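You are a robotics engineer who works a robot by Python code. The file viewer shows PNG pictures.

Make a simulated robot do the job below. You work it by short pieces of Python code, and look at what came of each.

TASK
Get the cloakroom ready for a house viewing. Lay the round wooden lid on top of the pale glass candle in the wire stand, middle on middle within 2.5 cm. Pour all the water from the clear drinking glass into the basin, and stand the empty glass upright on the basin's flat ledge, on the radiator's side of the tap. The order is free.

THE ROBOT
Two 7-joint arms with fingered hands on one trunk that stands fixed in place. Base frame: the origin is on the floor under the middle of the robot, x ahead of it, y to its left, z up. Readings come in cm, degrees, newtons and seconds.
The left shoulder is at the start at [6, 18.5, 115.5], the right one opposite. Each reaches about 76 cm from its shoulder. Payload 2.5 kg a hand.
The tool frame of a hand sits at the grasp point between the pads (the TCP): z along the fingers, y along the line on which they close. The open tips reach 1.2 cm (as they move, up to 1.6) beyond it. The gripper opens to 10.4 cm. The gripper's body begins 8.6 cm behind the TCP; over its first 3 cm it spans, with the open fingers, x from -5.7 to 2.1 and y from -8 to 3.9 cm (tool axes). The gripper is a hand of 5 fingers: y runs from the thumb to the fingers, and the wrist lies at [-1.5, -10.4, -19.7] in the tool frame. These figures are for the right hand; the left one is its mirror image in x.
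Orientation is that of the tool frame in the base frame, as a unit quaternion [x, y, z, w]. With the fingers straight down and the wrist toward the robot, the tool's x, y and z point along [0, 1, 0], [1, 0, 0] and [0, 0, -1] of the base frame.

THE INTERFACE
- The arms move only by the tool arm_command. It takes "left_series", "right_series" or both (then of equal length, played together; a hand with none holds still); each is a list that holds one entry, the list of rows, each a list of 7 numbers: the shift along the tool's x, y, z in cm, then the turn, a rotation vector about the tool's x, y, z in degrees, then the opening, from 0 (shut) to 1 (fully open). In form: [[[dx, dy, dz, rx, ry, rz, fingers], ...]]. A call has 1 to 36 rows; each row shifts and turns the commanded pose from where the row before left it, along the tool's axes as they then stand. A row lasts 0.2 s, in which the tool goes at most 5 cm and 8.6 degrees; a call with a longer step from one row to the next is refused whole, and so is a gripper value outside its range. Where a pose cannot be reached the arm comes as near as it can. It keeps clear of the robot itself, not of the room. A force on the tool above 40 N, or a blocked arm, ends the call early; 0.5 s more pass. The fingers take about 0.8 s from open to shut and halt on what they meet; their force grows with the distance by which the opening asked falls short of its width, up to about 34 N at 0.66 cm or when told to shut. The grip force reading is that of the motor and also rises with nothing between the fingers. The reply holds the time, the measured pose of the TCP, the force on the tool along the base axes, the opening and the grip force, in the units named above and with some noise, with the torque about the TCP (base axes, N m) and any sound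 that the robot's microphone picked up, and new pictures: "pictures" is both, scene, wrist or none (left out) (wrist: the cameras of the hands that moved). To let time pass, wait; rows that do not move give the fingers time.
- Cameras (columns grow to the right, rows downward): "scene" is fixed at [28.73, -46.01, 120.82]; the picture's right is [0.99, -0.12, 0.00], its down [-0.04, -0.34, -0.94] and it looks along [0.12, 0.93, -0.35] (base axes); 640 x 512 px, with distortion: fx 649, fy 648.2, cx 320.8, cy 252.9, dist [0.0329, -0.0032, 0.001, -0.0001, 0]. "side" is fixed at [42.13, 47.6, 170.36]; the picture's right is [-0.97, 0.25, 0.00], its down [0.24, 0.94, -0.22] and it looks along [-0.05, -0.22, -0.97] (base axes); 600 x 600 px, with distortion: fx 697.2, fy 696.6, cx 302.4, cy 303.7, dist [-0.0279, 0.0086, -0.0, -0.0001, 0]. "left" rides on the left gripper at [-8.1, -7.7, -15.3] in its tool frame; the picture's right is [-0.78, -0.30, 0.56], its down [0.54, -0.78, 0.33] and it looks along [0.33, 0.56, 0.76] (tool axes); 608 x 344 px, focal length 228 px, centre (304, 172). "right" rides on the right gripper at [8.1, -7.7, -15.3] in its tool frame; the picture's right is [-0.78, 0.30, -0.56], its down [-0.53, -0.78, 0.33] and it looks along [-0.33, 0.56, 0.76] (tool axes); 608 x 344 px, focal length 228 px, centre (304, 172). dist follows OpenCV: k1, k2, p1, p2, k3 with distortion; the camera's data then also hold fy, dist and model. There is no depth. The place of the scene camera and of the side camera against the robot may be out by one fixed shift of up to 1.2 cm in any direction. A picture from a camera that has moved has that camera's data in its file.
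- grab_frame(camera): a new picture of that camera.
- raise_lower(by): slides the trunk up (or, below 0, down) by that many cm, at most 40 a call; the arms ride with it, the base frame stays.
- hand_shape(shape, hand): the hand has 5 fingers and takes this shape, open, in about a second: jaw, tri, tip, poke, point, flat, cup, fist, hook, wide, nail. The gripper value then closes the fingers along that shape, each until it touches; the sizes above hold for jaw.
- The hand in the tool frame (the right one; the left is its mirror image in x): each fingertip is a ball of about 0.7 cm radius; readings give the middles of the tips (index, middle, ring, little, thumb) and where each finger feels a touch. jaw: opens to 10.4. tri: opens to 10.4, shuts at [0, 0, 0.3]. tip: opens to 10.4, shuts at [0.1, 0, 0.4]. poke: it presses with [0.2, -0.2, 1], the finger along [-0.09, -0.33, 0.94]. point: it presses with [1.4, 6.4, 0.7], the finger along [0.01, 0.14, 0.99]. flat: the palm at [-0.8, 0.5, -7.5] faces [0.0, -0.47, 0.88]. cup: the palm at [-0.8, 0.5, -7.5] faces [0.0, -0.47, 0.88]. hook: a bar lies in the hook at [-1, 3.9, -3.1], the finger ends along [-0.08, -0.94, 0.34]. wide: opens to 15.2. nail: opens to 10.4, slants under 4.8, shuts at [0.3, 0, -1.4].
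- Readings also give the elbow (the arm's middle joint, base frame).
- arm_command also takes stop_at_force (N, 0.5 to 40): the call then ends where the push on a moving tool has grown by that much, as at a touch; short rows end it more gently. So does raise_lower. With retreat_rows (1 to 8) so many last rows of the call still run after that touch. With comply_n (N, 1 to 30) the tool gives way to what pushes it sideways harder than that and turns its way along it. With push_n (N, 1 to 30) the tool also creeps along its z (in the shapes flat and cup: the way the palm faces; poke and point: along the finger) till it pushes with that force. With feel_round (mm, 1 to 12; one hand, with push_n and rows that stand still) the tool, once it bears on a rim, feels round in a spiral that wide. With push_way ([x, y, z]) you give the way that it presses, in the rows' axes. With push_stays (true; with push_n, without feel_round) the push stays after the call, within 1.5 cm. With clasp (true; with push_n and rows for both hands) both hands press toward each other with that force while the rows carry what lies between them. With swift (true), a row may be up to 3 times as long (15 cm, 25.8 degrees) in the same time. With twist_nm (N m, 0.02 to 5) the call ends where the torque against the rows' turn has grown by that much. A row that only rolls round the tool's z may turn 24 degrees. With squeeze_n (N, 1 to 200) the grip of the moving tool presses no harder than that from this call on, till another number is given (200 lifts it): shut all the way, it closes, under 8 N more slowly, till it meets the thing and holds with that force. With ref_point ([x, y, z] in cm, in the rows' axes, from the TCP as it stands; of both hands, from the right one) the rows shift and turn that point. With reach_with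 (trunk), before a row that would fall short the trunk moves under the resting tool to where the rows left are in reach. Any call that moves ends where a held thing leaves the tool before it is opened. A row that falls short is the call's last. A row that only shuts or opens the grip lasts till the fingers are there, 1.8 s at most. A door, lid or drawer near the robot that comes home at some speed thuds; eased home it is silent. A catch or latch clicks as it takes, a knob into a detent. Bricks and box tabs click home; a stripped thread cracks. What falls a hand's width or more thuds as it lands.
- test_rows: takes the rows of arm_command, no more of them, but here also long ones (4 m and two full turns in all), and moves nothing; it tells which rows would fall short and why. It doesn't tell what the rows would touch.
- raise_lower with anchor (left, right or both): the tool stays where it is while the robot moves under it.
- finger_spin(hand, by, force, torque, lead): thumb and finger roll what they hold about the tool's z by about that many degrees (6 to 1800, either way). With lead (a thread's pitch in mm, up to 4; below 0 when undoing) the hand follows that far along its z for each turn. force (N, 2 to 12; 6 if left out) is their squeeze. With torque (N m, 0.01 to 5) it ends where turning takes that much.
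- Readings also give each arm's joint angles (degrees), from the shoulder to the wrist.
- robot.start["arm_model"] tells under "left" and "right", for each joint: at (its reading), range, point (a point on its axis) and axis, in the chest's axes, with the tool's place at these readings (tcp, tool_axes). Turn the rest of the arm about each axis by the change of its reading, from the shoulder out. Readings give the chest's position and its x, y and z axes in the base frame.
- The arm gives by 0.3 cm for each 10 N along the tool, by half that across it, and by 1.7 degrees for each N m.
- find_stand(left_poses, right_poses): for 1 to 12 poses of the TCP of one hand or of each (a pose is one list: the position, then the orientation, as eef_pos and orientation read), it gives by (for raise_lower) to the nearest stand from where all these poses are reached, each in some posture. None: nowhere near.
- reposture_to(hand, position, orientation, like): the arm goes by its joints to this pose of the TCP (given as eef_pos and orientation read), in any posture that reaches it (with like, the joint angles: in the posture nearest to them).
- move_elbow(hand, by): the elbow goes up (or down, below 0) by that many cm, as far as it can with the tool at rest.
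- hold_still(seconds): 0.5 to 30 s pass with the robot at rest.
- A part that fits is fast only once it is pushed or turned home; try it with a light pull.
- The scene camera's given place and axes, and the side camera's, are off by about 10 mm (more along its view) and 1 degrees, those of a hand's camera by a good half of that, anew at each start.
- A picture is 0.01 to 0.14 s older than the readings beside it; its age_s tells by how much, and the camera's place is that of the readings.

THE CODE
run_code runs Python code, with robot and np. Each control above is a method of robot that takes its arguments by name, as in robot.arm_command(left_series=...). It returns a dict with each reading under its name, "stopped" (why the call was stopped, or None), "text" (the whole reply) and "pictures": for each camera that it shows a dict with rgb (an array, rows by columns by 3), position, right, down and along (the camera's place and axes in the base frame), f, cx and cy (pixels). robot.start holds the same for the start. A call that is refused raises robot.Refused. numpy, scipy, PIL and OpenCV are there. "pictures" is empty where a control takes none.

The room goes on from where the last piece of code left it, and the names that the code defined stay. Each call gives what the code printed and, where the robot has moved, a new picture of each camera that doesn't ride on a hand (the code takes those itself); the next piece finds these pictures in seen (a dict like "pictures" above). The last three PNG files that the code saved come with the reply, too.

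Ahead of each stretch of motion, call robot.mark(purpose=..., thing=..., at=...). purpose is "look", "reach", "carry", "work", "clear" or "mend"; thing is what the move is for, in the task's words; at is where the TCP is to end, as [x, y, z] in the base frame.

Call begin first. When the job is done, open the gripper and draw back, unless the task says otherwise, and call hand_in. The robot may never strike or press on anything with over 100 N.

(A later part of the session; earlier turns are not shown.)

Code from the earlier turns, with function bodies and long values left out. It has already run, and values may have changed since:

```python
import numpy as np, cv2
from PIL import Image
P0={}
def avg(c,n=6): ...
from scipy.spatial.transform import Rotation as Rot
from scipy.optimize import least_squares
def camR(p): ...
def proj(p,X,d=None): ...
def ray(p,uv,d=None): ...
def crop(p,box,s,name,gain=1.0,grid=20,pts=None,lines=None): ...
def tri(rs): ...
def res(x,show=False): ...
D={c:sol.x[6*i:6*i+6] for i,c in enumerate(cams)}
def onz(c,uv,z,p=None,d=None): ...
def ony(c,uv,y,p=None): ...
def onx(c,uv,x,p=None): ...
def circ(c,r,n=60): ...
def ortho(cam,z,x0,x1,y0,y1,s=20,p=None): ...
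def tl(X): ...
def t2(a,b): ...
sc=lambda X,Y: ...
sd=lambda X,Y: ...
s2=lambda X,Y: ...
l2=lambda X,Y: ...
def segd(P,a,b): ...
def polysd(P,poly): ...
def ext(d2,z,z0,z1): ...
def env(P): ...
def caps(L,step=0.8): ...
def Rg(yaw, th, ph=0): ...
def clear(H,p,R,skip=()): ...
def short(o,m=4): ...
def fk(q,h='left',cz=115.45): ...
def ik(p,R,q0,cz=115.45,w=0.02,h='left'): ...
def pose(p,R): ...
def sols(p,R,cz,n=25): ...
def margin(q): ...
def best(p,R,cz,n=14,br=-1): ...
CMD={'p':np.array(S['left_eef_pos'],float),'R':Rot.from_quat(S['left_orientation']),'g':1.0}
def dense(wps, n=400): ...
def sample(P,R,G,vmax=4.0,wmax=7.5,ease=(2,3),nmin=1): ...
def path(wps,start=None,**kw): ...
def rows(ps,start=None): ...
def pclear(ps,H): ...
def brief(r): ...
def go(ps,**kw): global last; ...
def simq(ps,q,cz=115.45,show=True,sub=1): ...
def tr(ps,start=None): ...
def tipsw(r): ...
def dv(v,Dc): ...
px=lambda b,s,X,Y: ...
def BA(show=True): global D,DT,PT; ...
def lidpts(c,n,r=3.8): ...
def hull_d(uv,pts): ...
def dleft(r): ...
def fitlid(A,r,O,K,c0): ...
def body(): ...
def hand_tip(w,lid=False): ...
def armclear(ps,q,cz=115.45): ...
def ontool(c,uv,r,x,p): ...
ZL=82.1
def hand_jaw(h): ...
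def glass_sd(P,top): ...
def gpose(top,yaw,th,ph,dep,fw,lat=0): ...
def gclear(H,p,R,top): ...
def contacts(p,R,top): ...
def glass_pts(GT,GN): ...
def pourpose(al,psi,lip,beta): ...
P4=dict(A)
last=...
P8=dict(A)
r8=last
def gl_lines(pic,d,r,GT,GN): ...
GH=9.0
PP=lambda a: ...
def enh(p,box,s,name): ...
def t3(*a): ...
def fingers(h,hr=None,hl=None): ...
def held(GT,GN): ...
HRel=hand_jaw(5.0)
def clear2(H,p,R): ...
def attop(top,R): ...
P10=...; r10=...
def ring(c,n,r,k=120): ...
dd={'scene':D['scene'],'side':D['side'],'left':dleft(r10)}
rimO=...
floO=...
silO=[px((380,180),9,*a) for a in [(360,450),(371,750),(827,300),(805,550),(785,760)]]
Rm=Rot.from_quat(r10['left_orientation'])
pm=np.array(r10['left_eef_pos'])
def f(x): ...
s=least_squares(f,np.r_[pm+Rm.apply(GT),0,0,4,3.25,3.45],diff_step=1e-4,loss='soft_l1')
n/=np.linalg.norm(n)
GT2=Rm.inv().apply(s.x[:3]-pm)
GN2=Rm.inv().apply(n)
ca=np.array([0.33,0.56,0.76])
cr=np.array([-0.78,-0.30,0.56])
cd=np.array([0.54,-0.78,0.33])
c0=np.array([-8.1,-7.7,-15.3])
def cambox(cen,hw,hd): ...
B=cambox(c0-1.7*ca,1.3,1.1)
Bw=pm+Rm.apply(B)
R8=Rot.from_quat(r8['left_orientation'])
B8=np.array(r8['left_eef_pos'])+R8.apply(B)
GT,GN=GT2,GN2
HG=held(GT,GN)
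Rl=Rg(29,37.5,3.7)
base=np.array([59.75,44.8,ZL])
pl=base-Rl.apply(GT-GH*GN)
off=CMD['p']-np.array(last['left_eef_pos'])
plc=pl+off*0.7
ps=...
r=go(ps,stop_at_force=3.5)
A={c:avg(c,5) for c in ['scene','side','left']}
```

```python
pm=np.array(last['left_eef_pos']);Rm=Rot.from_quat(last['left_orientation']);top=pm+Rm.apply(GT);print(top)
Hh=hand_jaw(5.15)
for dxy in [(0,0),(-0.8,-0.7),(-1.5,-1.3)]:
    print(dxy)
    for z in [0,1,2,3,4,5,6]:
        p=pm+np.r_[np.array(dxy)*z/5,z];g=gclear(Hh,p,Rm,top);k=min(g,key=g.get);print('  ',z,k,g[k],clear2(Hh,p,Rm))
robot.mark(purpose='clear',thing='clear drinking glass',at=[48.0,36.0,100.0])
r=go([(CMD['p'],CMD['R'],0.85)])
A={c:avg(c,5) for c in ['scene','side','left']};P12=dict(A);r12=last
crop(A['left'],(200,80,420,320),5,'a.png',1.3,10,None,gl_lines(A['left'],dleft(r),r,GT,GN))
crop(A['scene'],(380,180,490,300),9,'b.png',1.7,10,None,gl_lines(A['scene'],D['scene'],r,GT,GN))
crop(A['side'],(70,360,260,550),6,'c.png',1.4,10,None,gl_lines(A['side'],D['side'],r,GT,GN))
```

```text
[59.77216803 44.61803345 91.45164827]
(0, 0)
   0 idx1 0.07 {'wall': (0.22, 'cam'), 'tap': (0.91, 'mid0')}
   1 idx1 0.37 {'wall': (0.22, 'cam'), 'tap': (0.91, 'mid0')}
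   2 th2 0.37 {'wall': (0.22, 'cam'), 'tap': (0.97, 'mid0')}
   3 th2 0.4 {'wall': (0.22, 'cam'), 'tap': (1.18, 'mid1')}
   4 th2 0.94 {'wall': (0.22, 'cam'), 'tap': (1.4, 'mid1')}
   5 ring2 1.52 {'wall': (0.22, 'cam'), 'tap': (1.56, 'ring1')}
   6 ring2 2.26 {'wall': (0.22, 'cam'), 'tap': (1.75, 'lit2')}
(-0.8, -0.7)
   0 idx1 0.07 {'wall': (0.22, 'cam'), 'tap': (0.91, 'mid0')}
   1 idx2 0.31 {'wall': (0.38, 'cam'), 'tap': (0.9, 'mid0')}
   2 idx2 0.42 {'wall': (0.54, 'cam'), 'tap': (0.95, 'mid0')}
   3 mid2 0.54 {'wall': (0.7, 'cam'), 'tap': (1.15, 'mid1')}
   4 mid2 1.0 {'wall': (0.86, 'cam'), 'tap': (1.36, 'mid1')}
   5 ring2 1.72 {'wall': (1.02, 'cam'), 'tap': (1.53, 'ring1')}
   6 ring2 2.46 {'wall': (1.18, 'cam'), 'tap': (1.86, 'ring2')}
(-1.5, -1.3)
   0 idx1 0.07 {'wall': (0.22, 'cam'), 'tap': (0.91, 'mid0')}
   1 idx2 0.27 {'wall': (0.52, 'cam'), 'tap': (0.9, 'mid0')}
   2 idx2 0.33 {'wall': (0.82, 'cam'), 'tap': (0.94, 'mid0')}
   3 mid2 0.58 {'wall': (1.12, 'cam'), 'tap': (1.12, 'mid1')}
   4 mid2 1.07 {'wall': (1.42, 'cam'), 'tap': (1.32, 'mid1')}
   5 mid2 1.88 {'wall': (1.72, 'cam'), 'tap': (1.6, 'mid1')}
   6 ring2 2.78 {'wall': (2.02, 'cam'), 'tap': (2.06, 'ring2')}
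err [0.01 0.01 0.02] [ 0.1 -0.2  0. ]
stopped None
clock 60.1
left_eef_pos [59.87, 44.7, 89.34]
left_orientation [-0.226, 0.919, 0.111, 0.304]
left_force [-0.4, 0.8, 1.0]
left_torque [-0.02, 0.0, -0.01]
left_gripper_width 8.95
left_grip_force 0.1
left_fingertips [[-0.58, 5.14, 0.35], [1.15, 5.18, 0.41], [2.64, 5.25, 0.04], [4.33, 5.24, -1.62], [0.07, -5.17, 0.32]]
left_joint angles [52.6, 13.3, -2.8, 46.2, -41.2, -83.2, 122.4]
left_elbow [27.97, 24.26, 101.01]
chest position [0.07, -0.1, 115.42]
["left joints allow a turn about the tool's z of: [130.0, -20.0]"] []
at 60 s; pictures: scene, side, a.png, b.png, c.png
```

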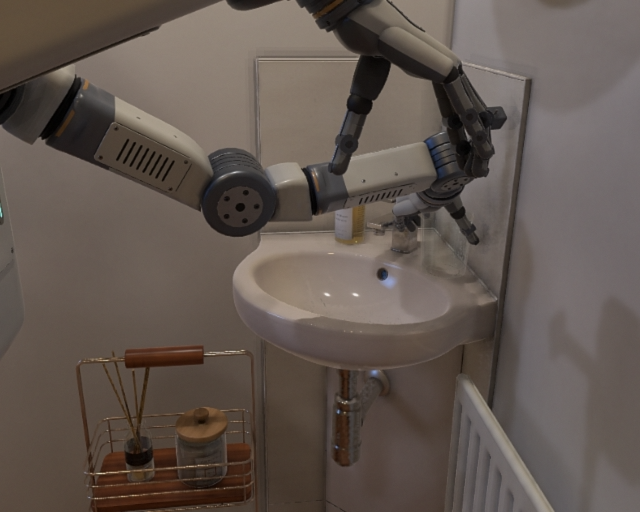

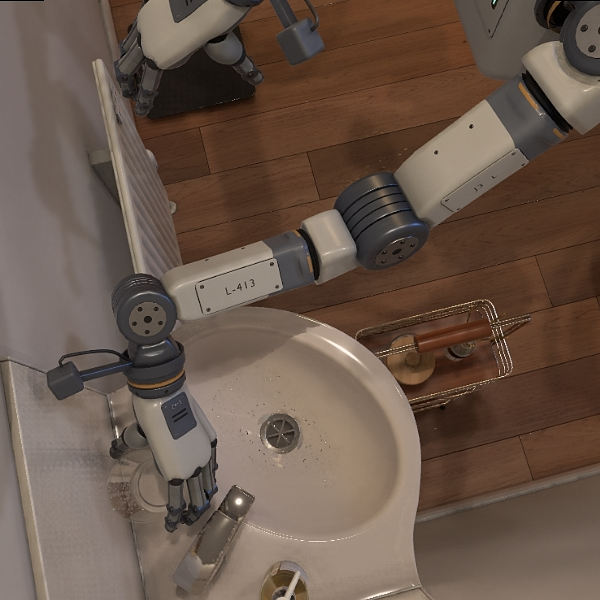

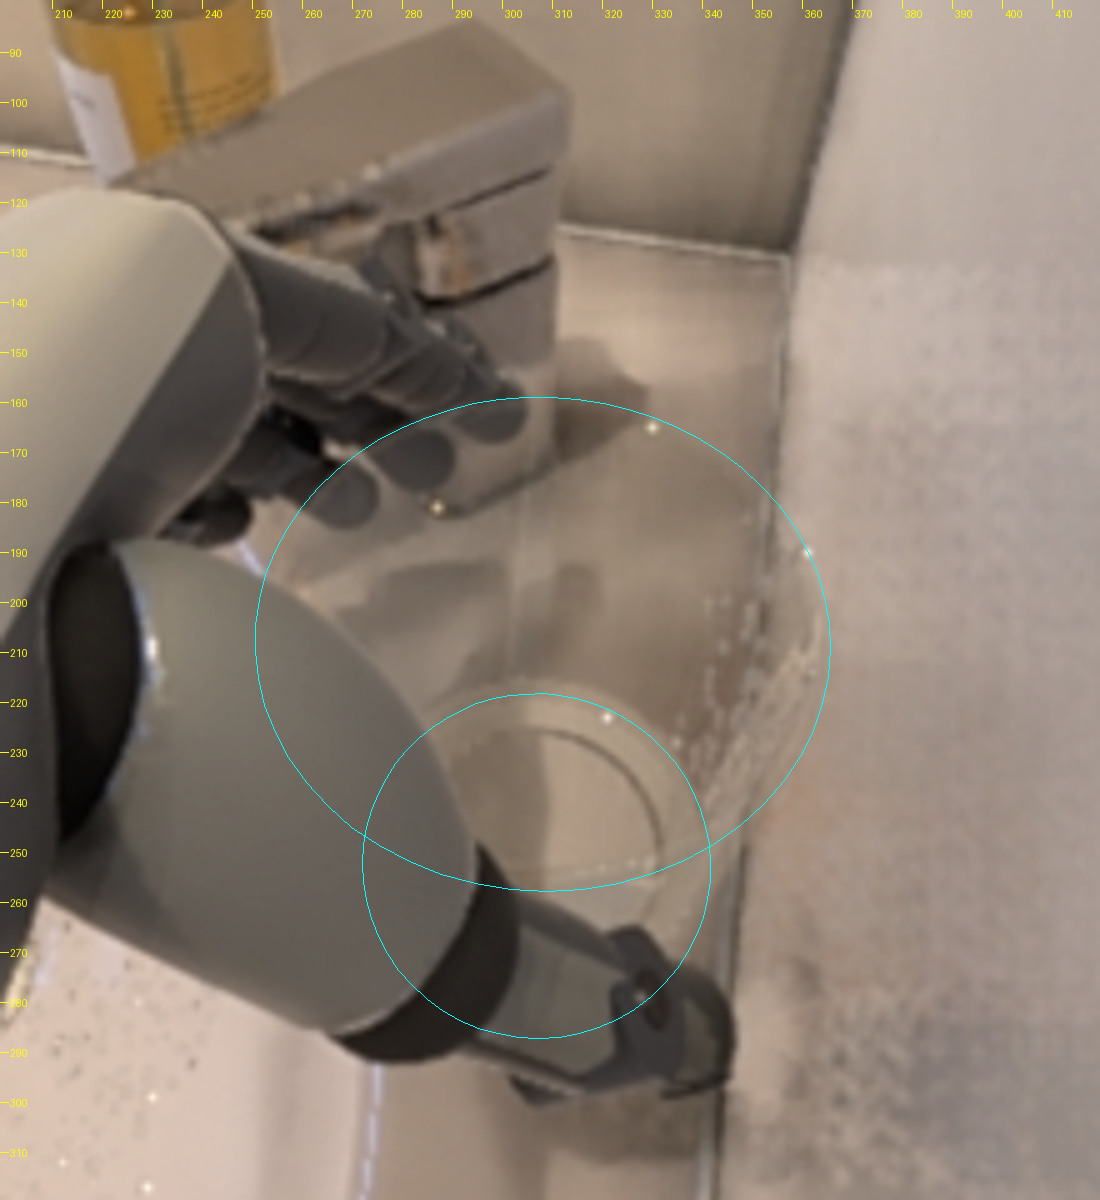

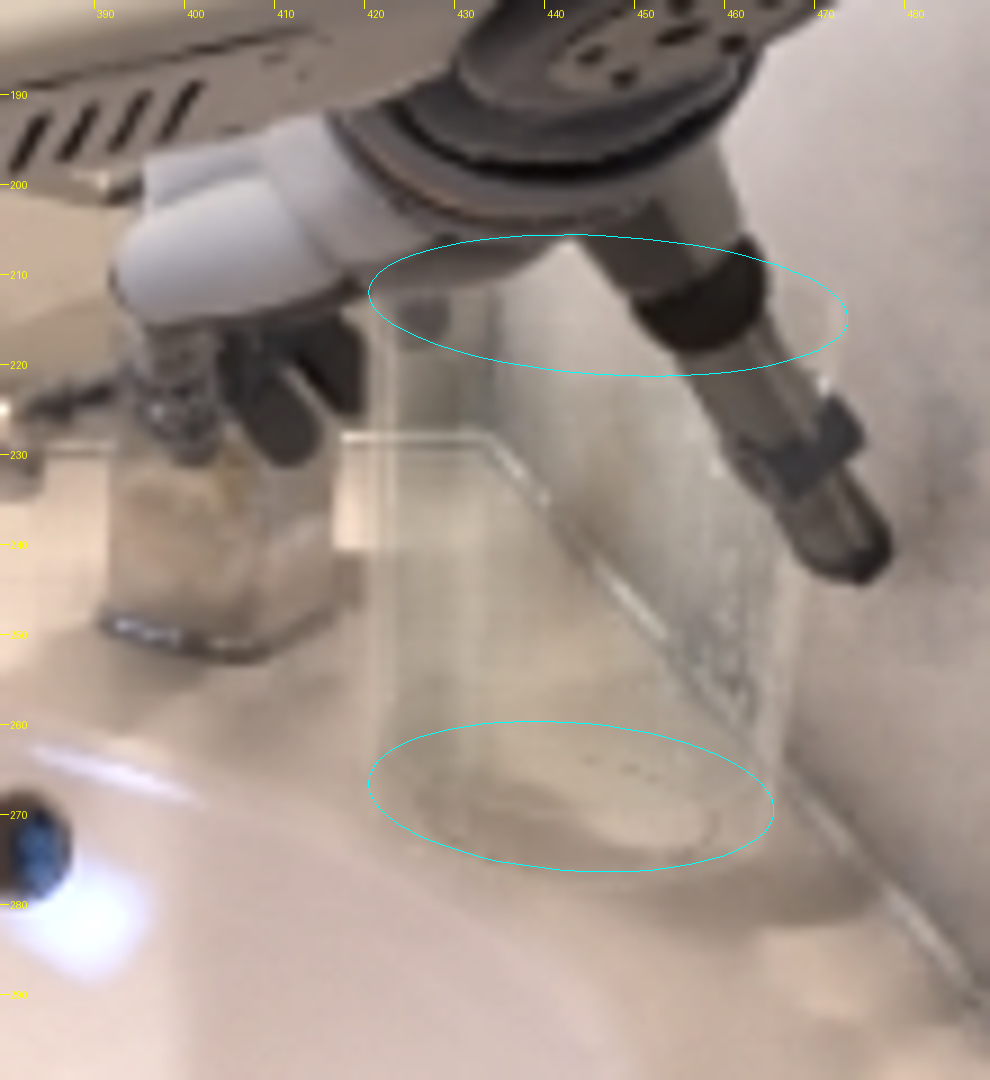

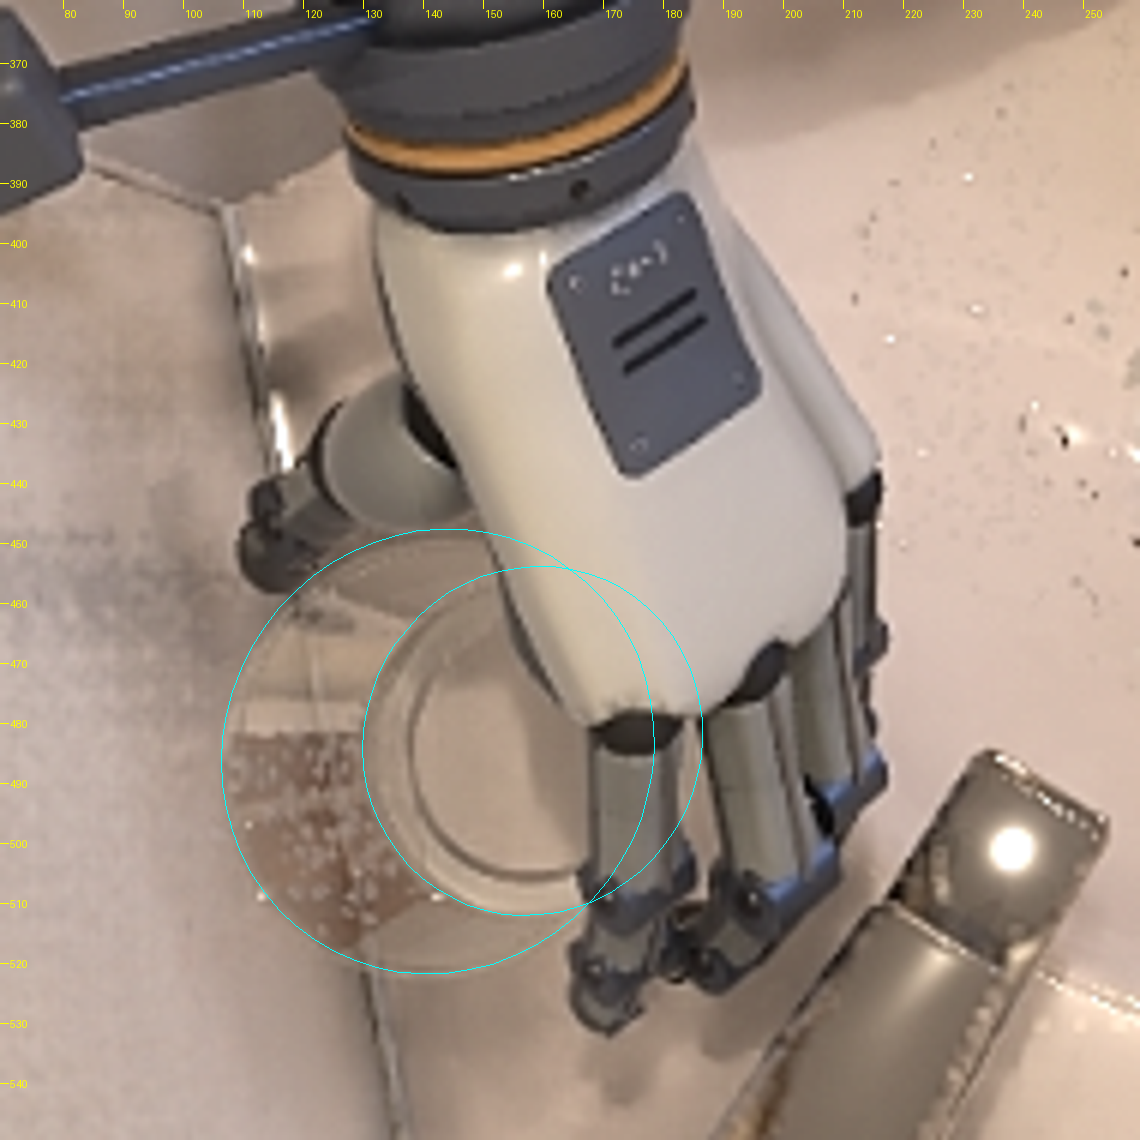

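```python
p0=CMD['p'].copy();R0_=CMD['R']
wp=[(p0+[-0.35,-0.25,2.2],R0_,0.85),(p0+[-1.1,-0.85,5.2],R0_,0.85),(p0+[-5,-3.5,8],Rg(24,39,3),0.92),(np.array([44,38,98.]),Rg(5,40,2),1.0)]
P_,R_,G_=dense([(p0,R0_,0.85)]+wp)
ps=[(p0+[-0.05,-0.03,0.5],R0_,0.85),(p0+[-0.2,-0.13,1.4],R0_,0.85),(p0+[-0.45,-0.32,2.6],R0_,0.85),(p0+[-0.8,-0.6,4.0],R0_,0.85),(p0+[-1.3,-1.0,5.5],R0_,0.85)]
ps+=path(wp[2:],start=ps[-1],vmax=3.2,wmax=6,ease=(1,3))
HH=lambda g:hand_jaw(0.7+5.25*g)
print(len(ps),pclear(ps,HH),[min(gclear(HH(g),p,R,top).values()) for p,R,g in ps]);t=tr(ps);print(t)
if t.startswith('every'):
    robot.mark(purpose='clear',thing='clear drinking glass',at=[44.0,38.0,98.0])
    r=go(ps)
    A={c:avg(c,6) for c in ['scene','side','left']};P13=dict(A);r13=last
    crop(A['left'],(250,60,520,300),4,'a.png',1.3,20)
    crop(A['scene'],(350,170,500,310),7,'b.png',1.7,10,None,[proj(A['scene'],circ(np.array([59.8,44.63,91.35]),3.98),D['scene']),proj(A['scene'],circ(np.array([59.8,44.63,82.2]),3.45),D['scene'])])
    crop(A['side'],(80,400,300,600),5,'c.png',1.4,10)
```

```text
13 wall:0.3(cam@0) tap:0.9(mid0@0) [0.23, 0.38, 0.46, 1.07, 2.27, 3.19, 4.98, 6.5, 8.04, 9.67, 11.04, 12.0, 12.49]
every row is in reach
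err [-0.17  0.04 -0.07] [ 0.2 -0.1  0.1]
stopped None
clock 63.1
left_eef_pos [43.83, 38.04, 97.93]
left_orientation [-0.035, 0.938, 0.033, 0.342]
left_force [-0.5, 1.1, -0.2]
left_torque [0.05, 0.04, 0.02]
left_gripper_width 10.26
left_grip_force 0.1
left_fingertips [[-0.6, 5.68, 0.33], [1.03, 5.89, 0.42], [2.82, 5.88, 0.0], [4.36, 5.37, -1.73], [0.01, -5.91, 0.21]]
left_joint angles [15.1, 18.6, 9.0, 129.2, -22.2, -105.7, 85.5]
left_elbow [14.43, 27.7, 91.94]
chest position [0.07, -0.11, 115.47]
["left joints allow a turn about the tool's z of: [100.0, -290.0]"] []
at 63 s; pictures: scene, side, a.png, b.png, c.png
```

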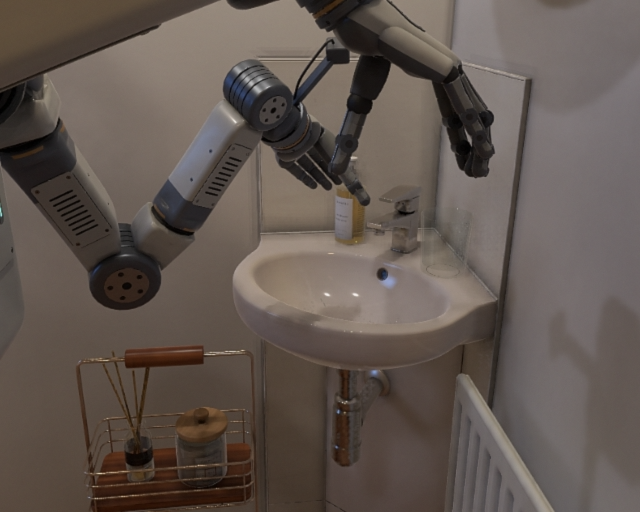

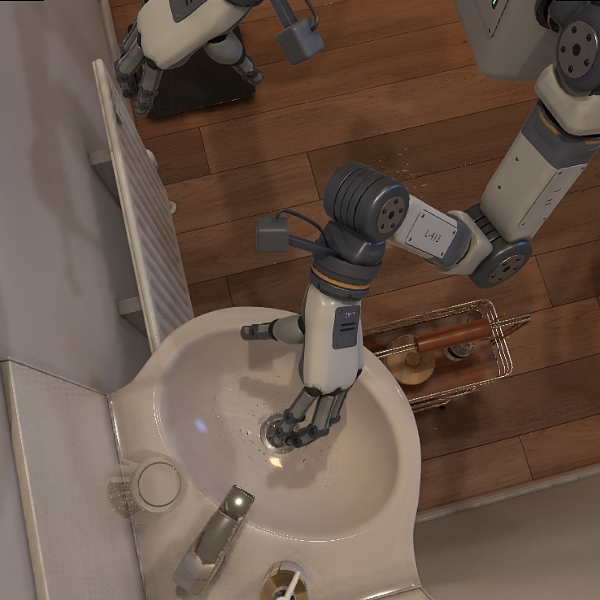

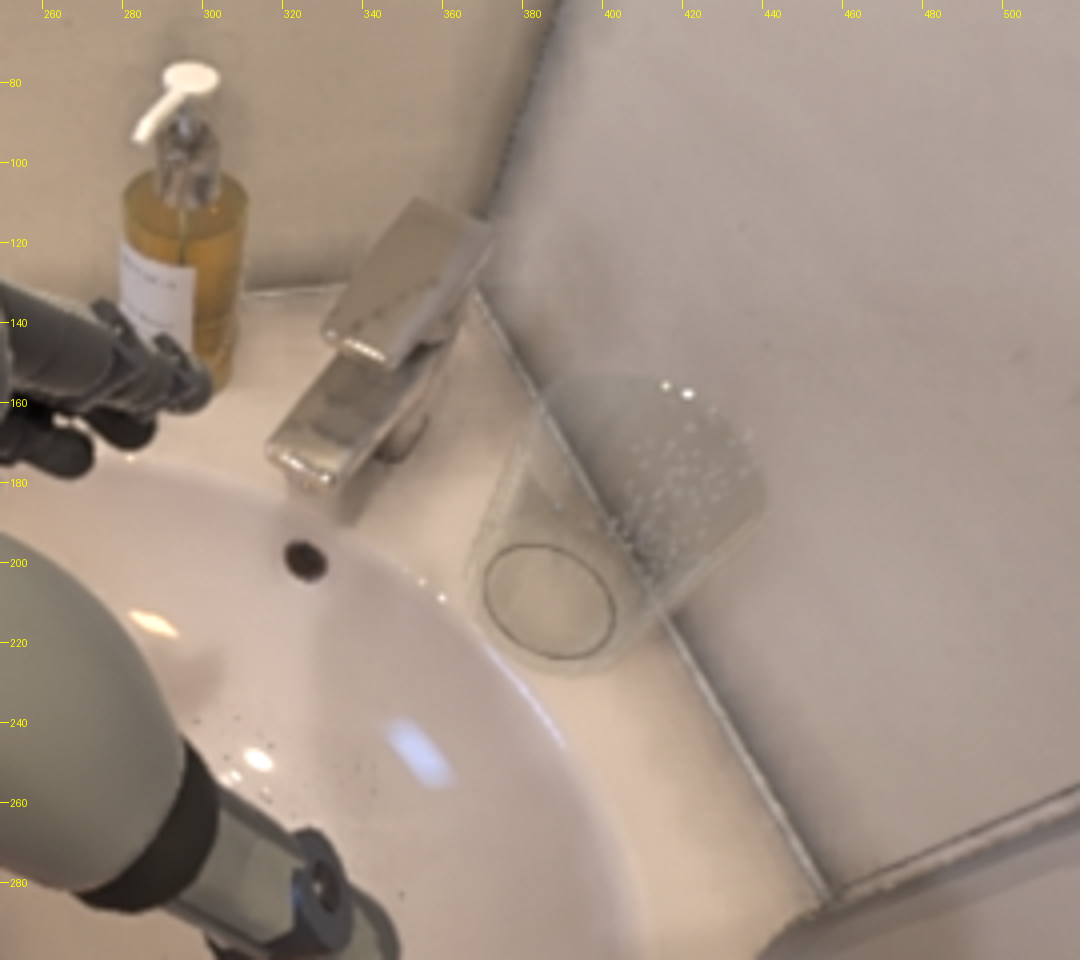

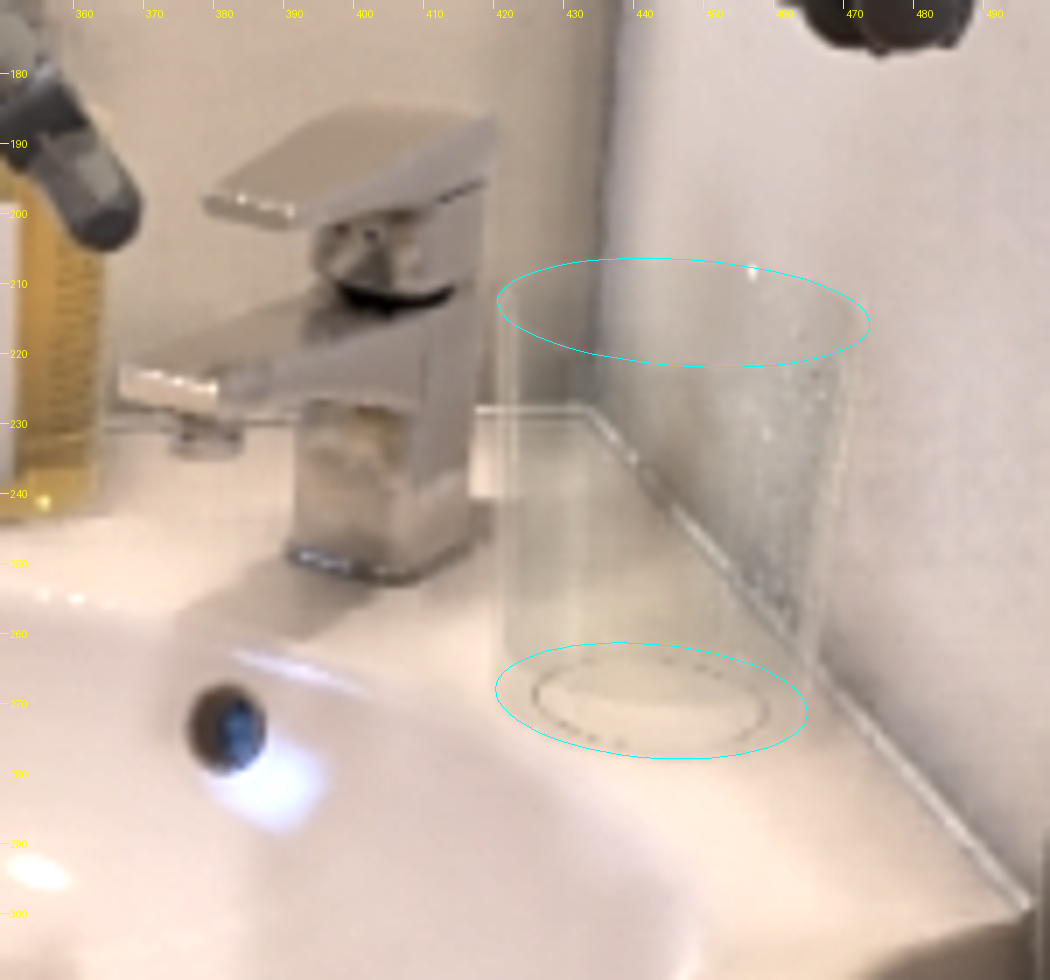

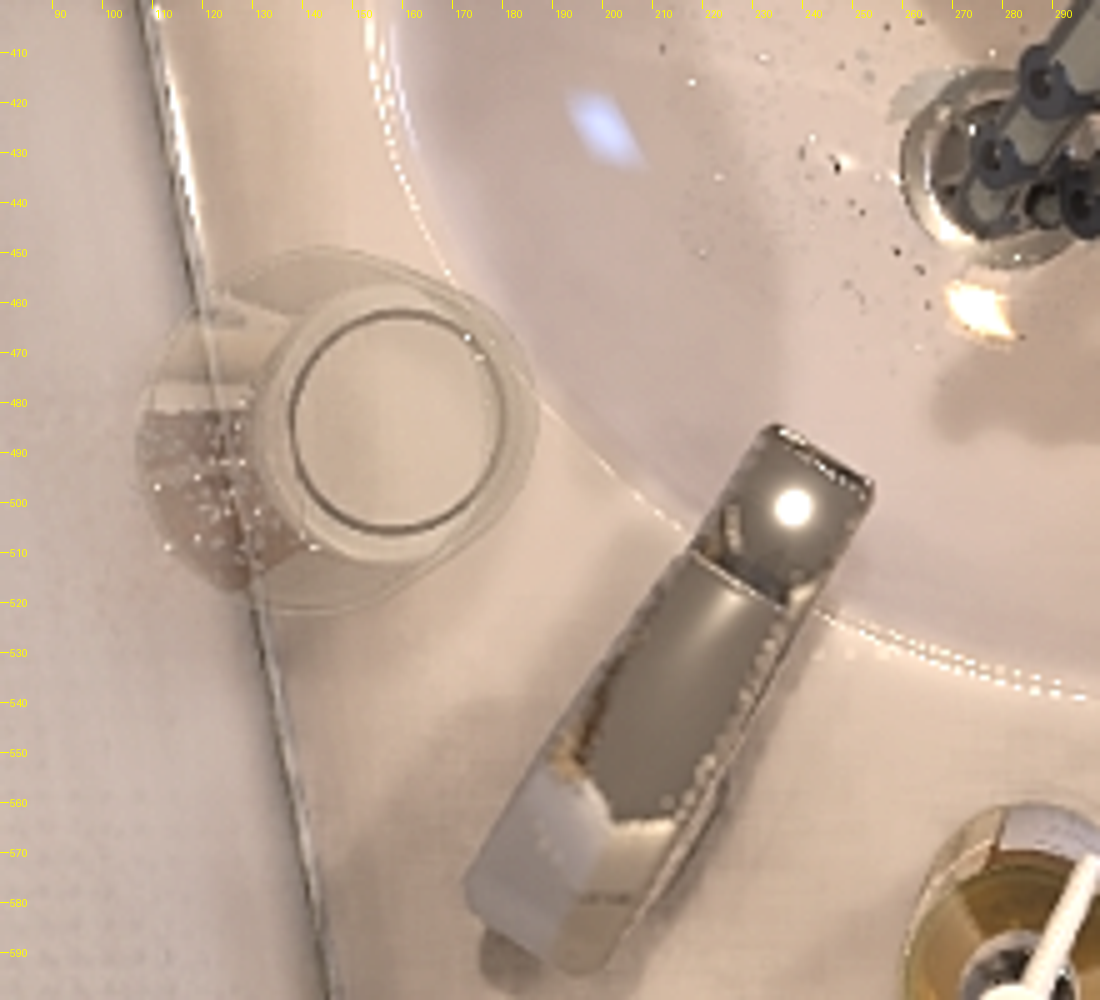

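```python
def pair(c,box,s,name):
    a=np.hstack([P0[c]['rgb'][box[1]:box[3],box[0]:box[2]],P13[c]['rgb'][box[1]:box[3],box[0]:box[2]]]);a=np.clip(a*1.5,0,255).astype(np.uint8)
    Image.fromarray(a).resize((a.shape[1]*s,a.shape[0]*s),Image.BICUBIC).save(name)
pair('scene',(70,335,270,512),3,'a.png');pair('side',(130,150,530,600),2,'b.png')
print('knob now',tri([ray(P13['scene'],px((150,370),8,411,350),D['scene']),ray(P13['side'],px((360,300),6,317,354),D['side'])]).round(2))
for c,b in [('scene',(165,400,235,490)),('side',(385,330,440,388))]:
    g=lambda p:cv2.cvtColor(p[c]['rgb'][b[1]:b[3],b[0]:b[2]],cv2.COLOR_RGB2GRAY).astype(np.float32)
    print(c,'lid shift since release (px)',np.round(cv2.phaseCorrelate(g(P4),g(P13))[0],2))
```

```text
knob now [21.82 35.52 64.48]
scene lid shift since release (px) [-0.11 -0.08]
side lid shift since release (px) [ 0.02 -0.17]
at 63 s; pictures: a.png, b.png
```

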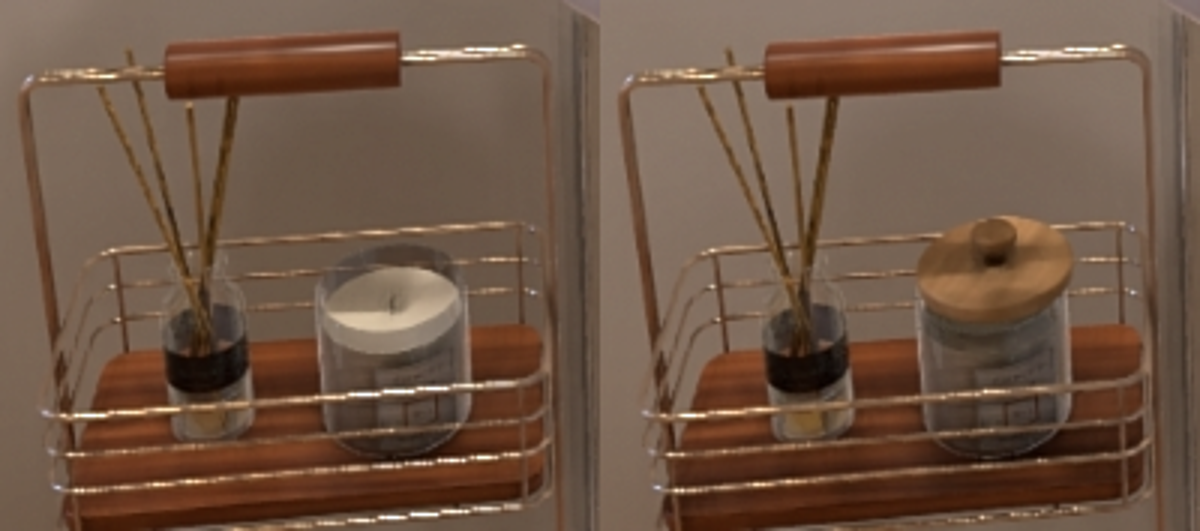

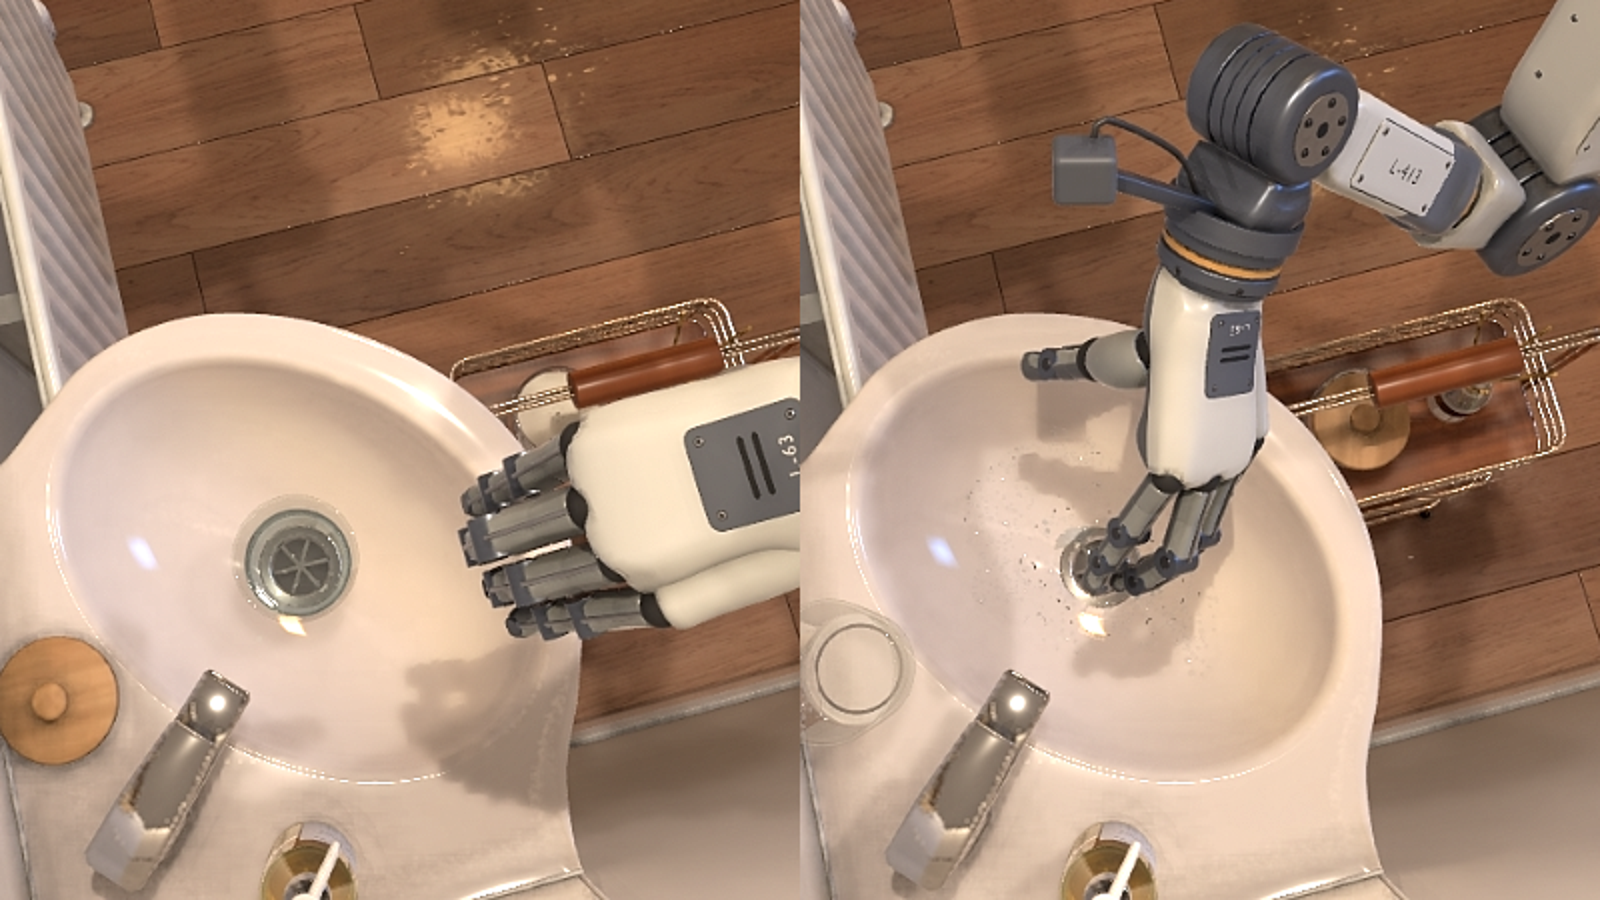

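Request:
hand_in()

```text
Handed in.
```

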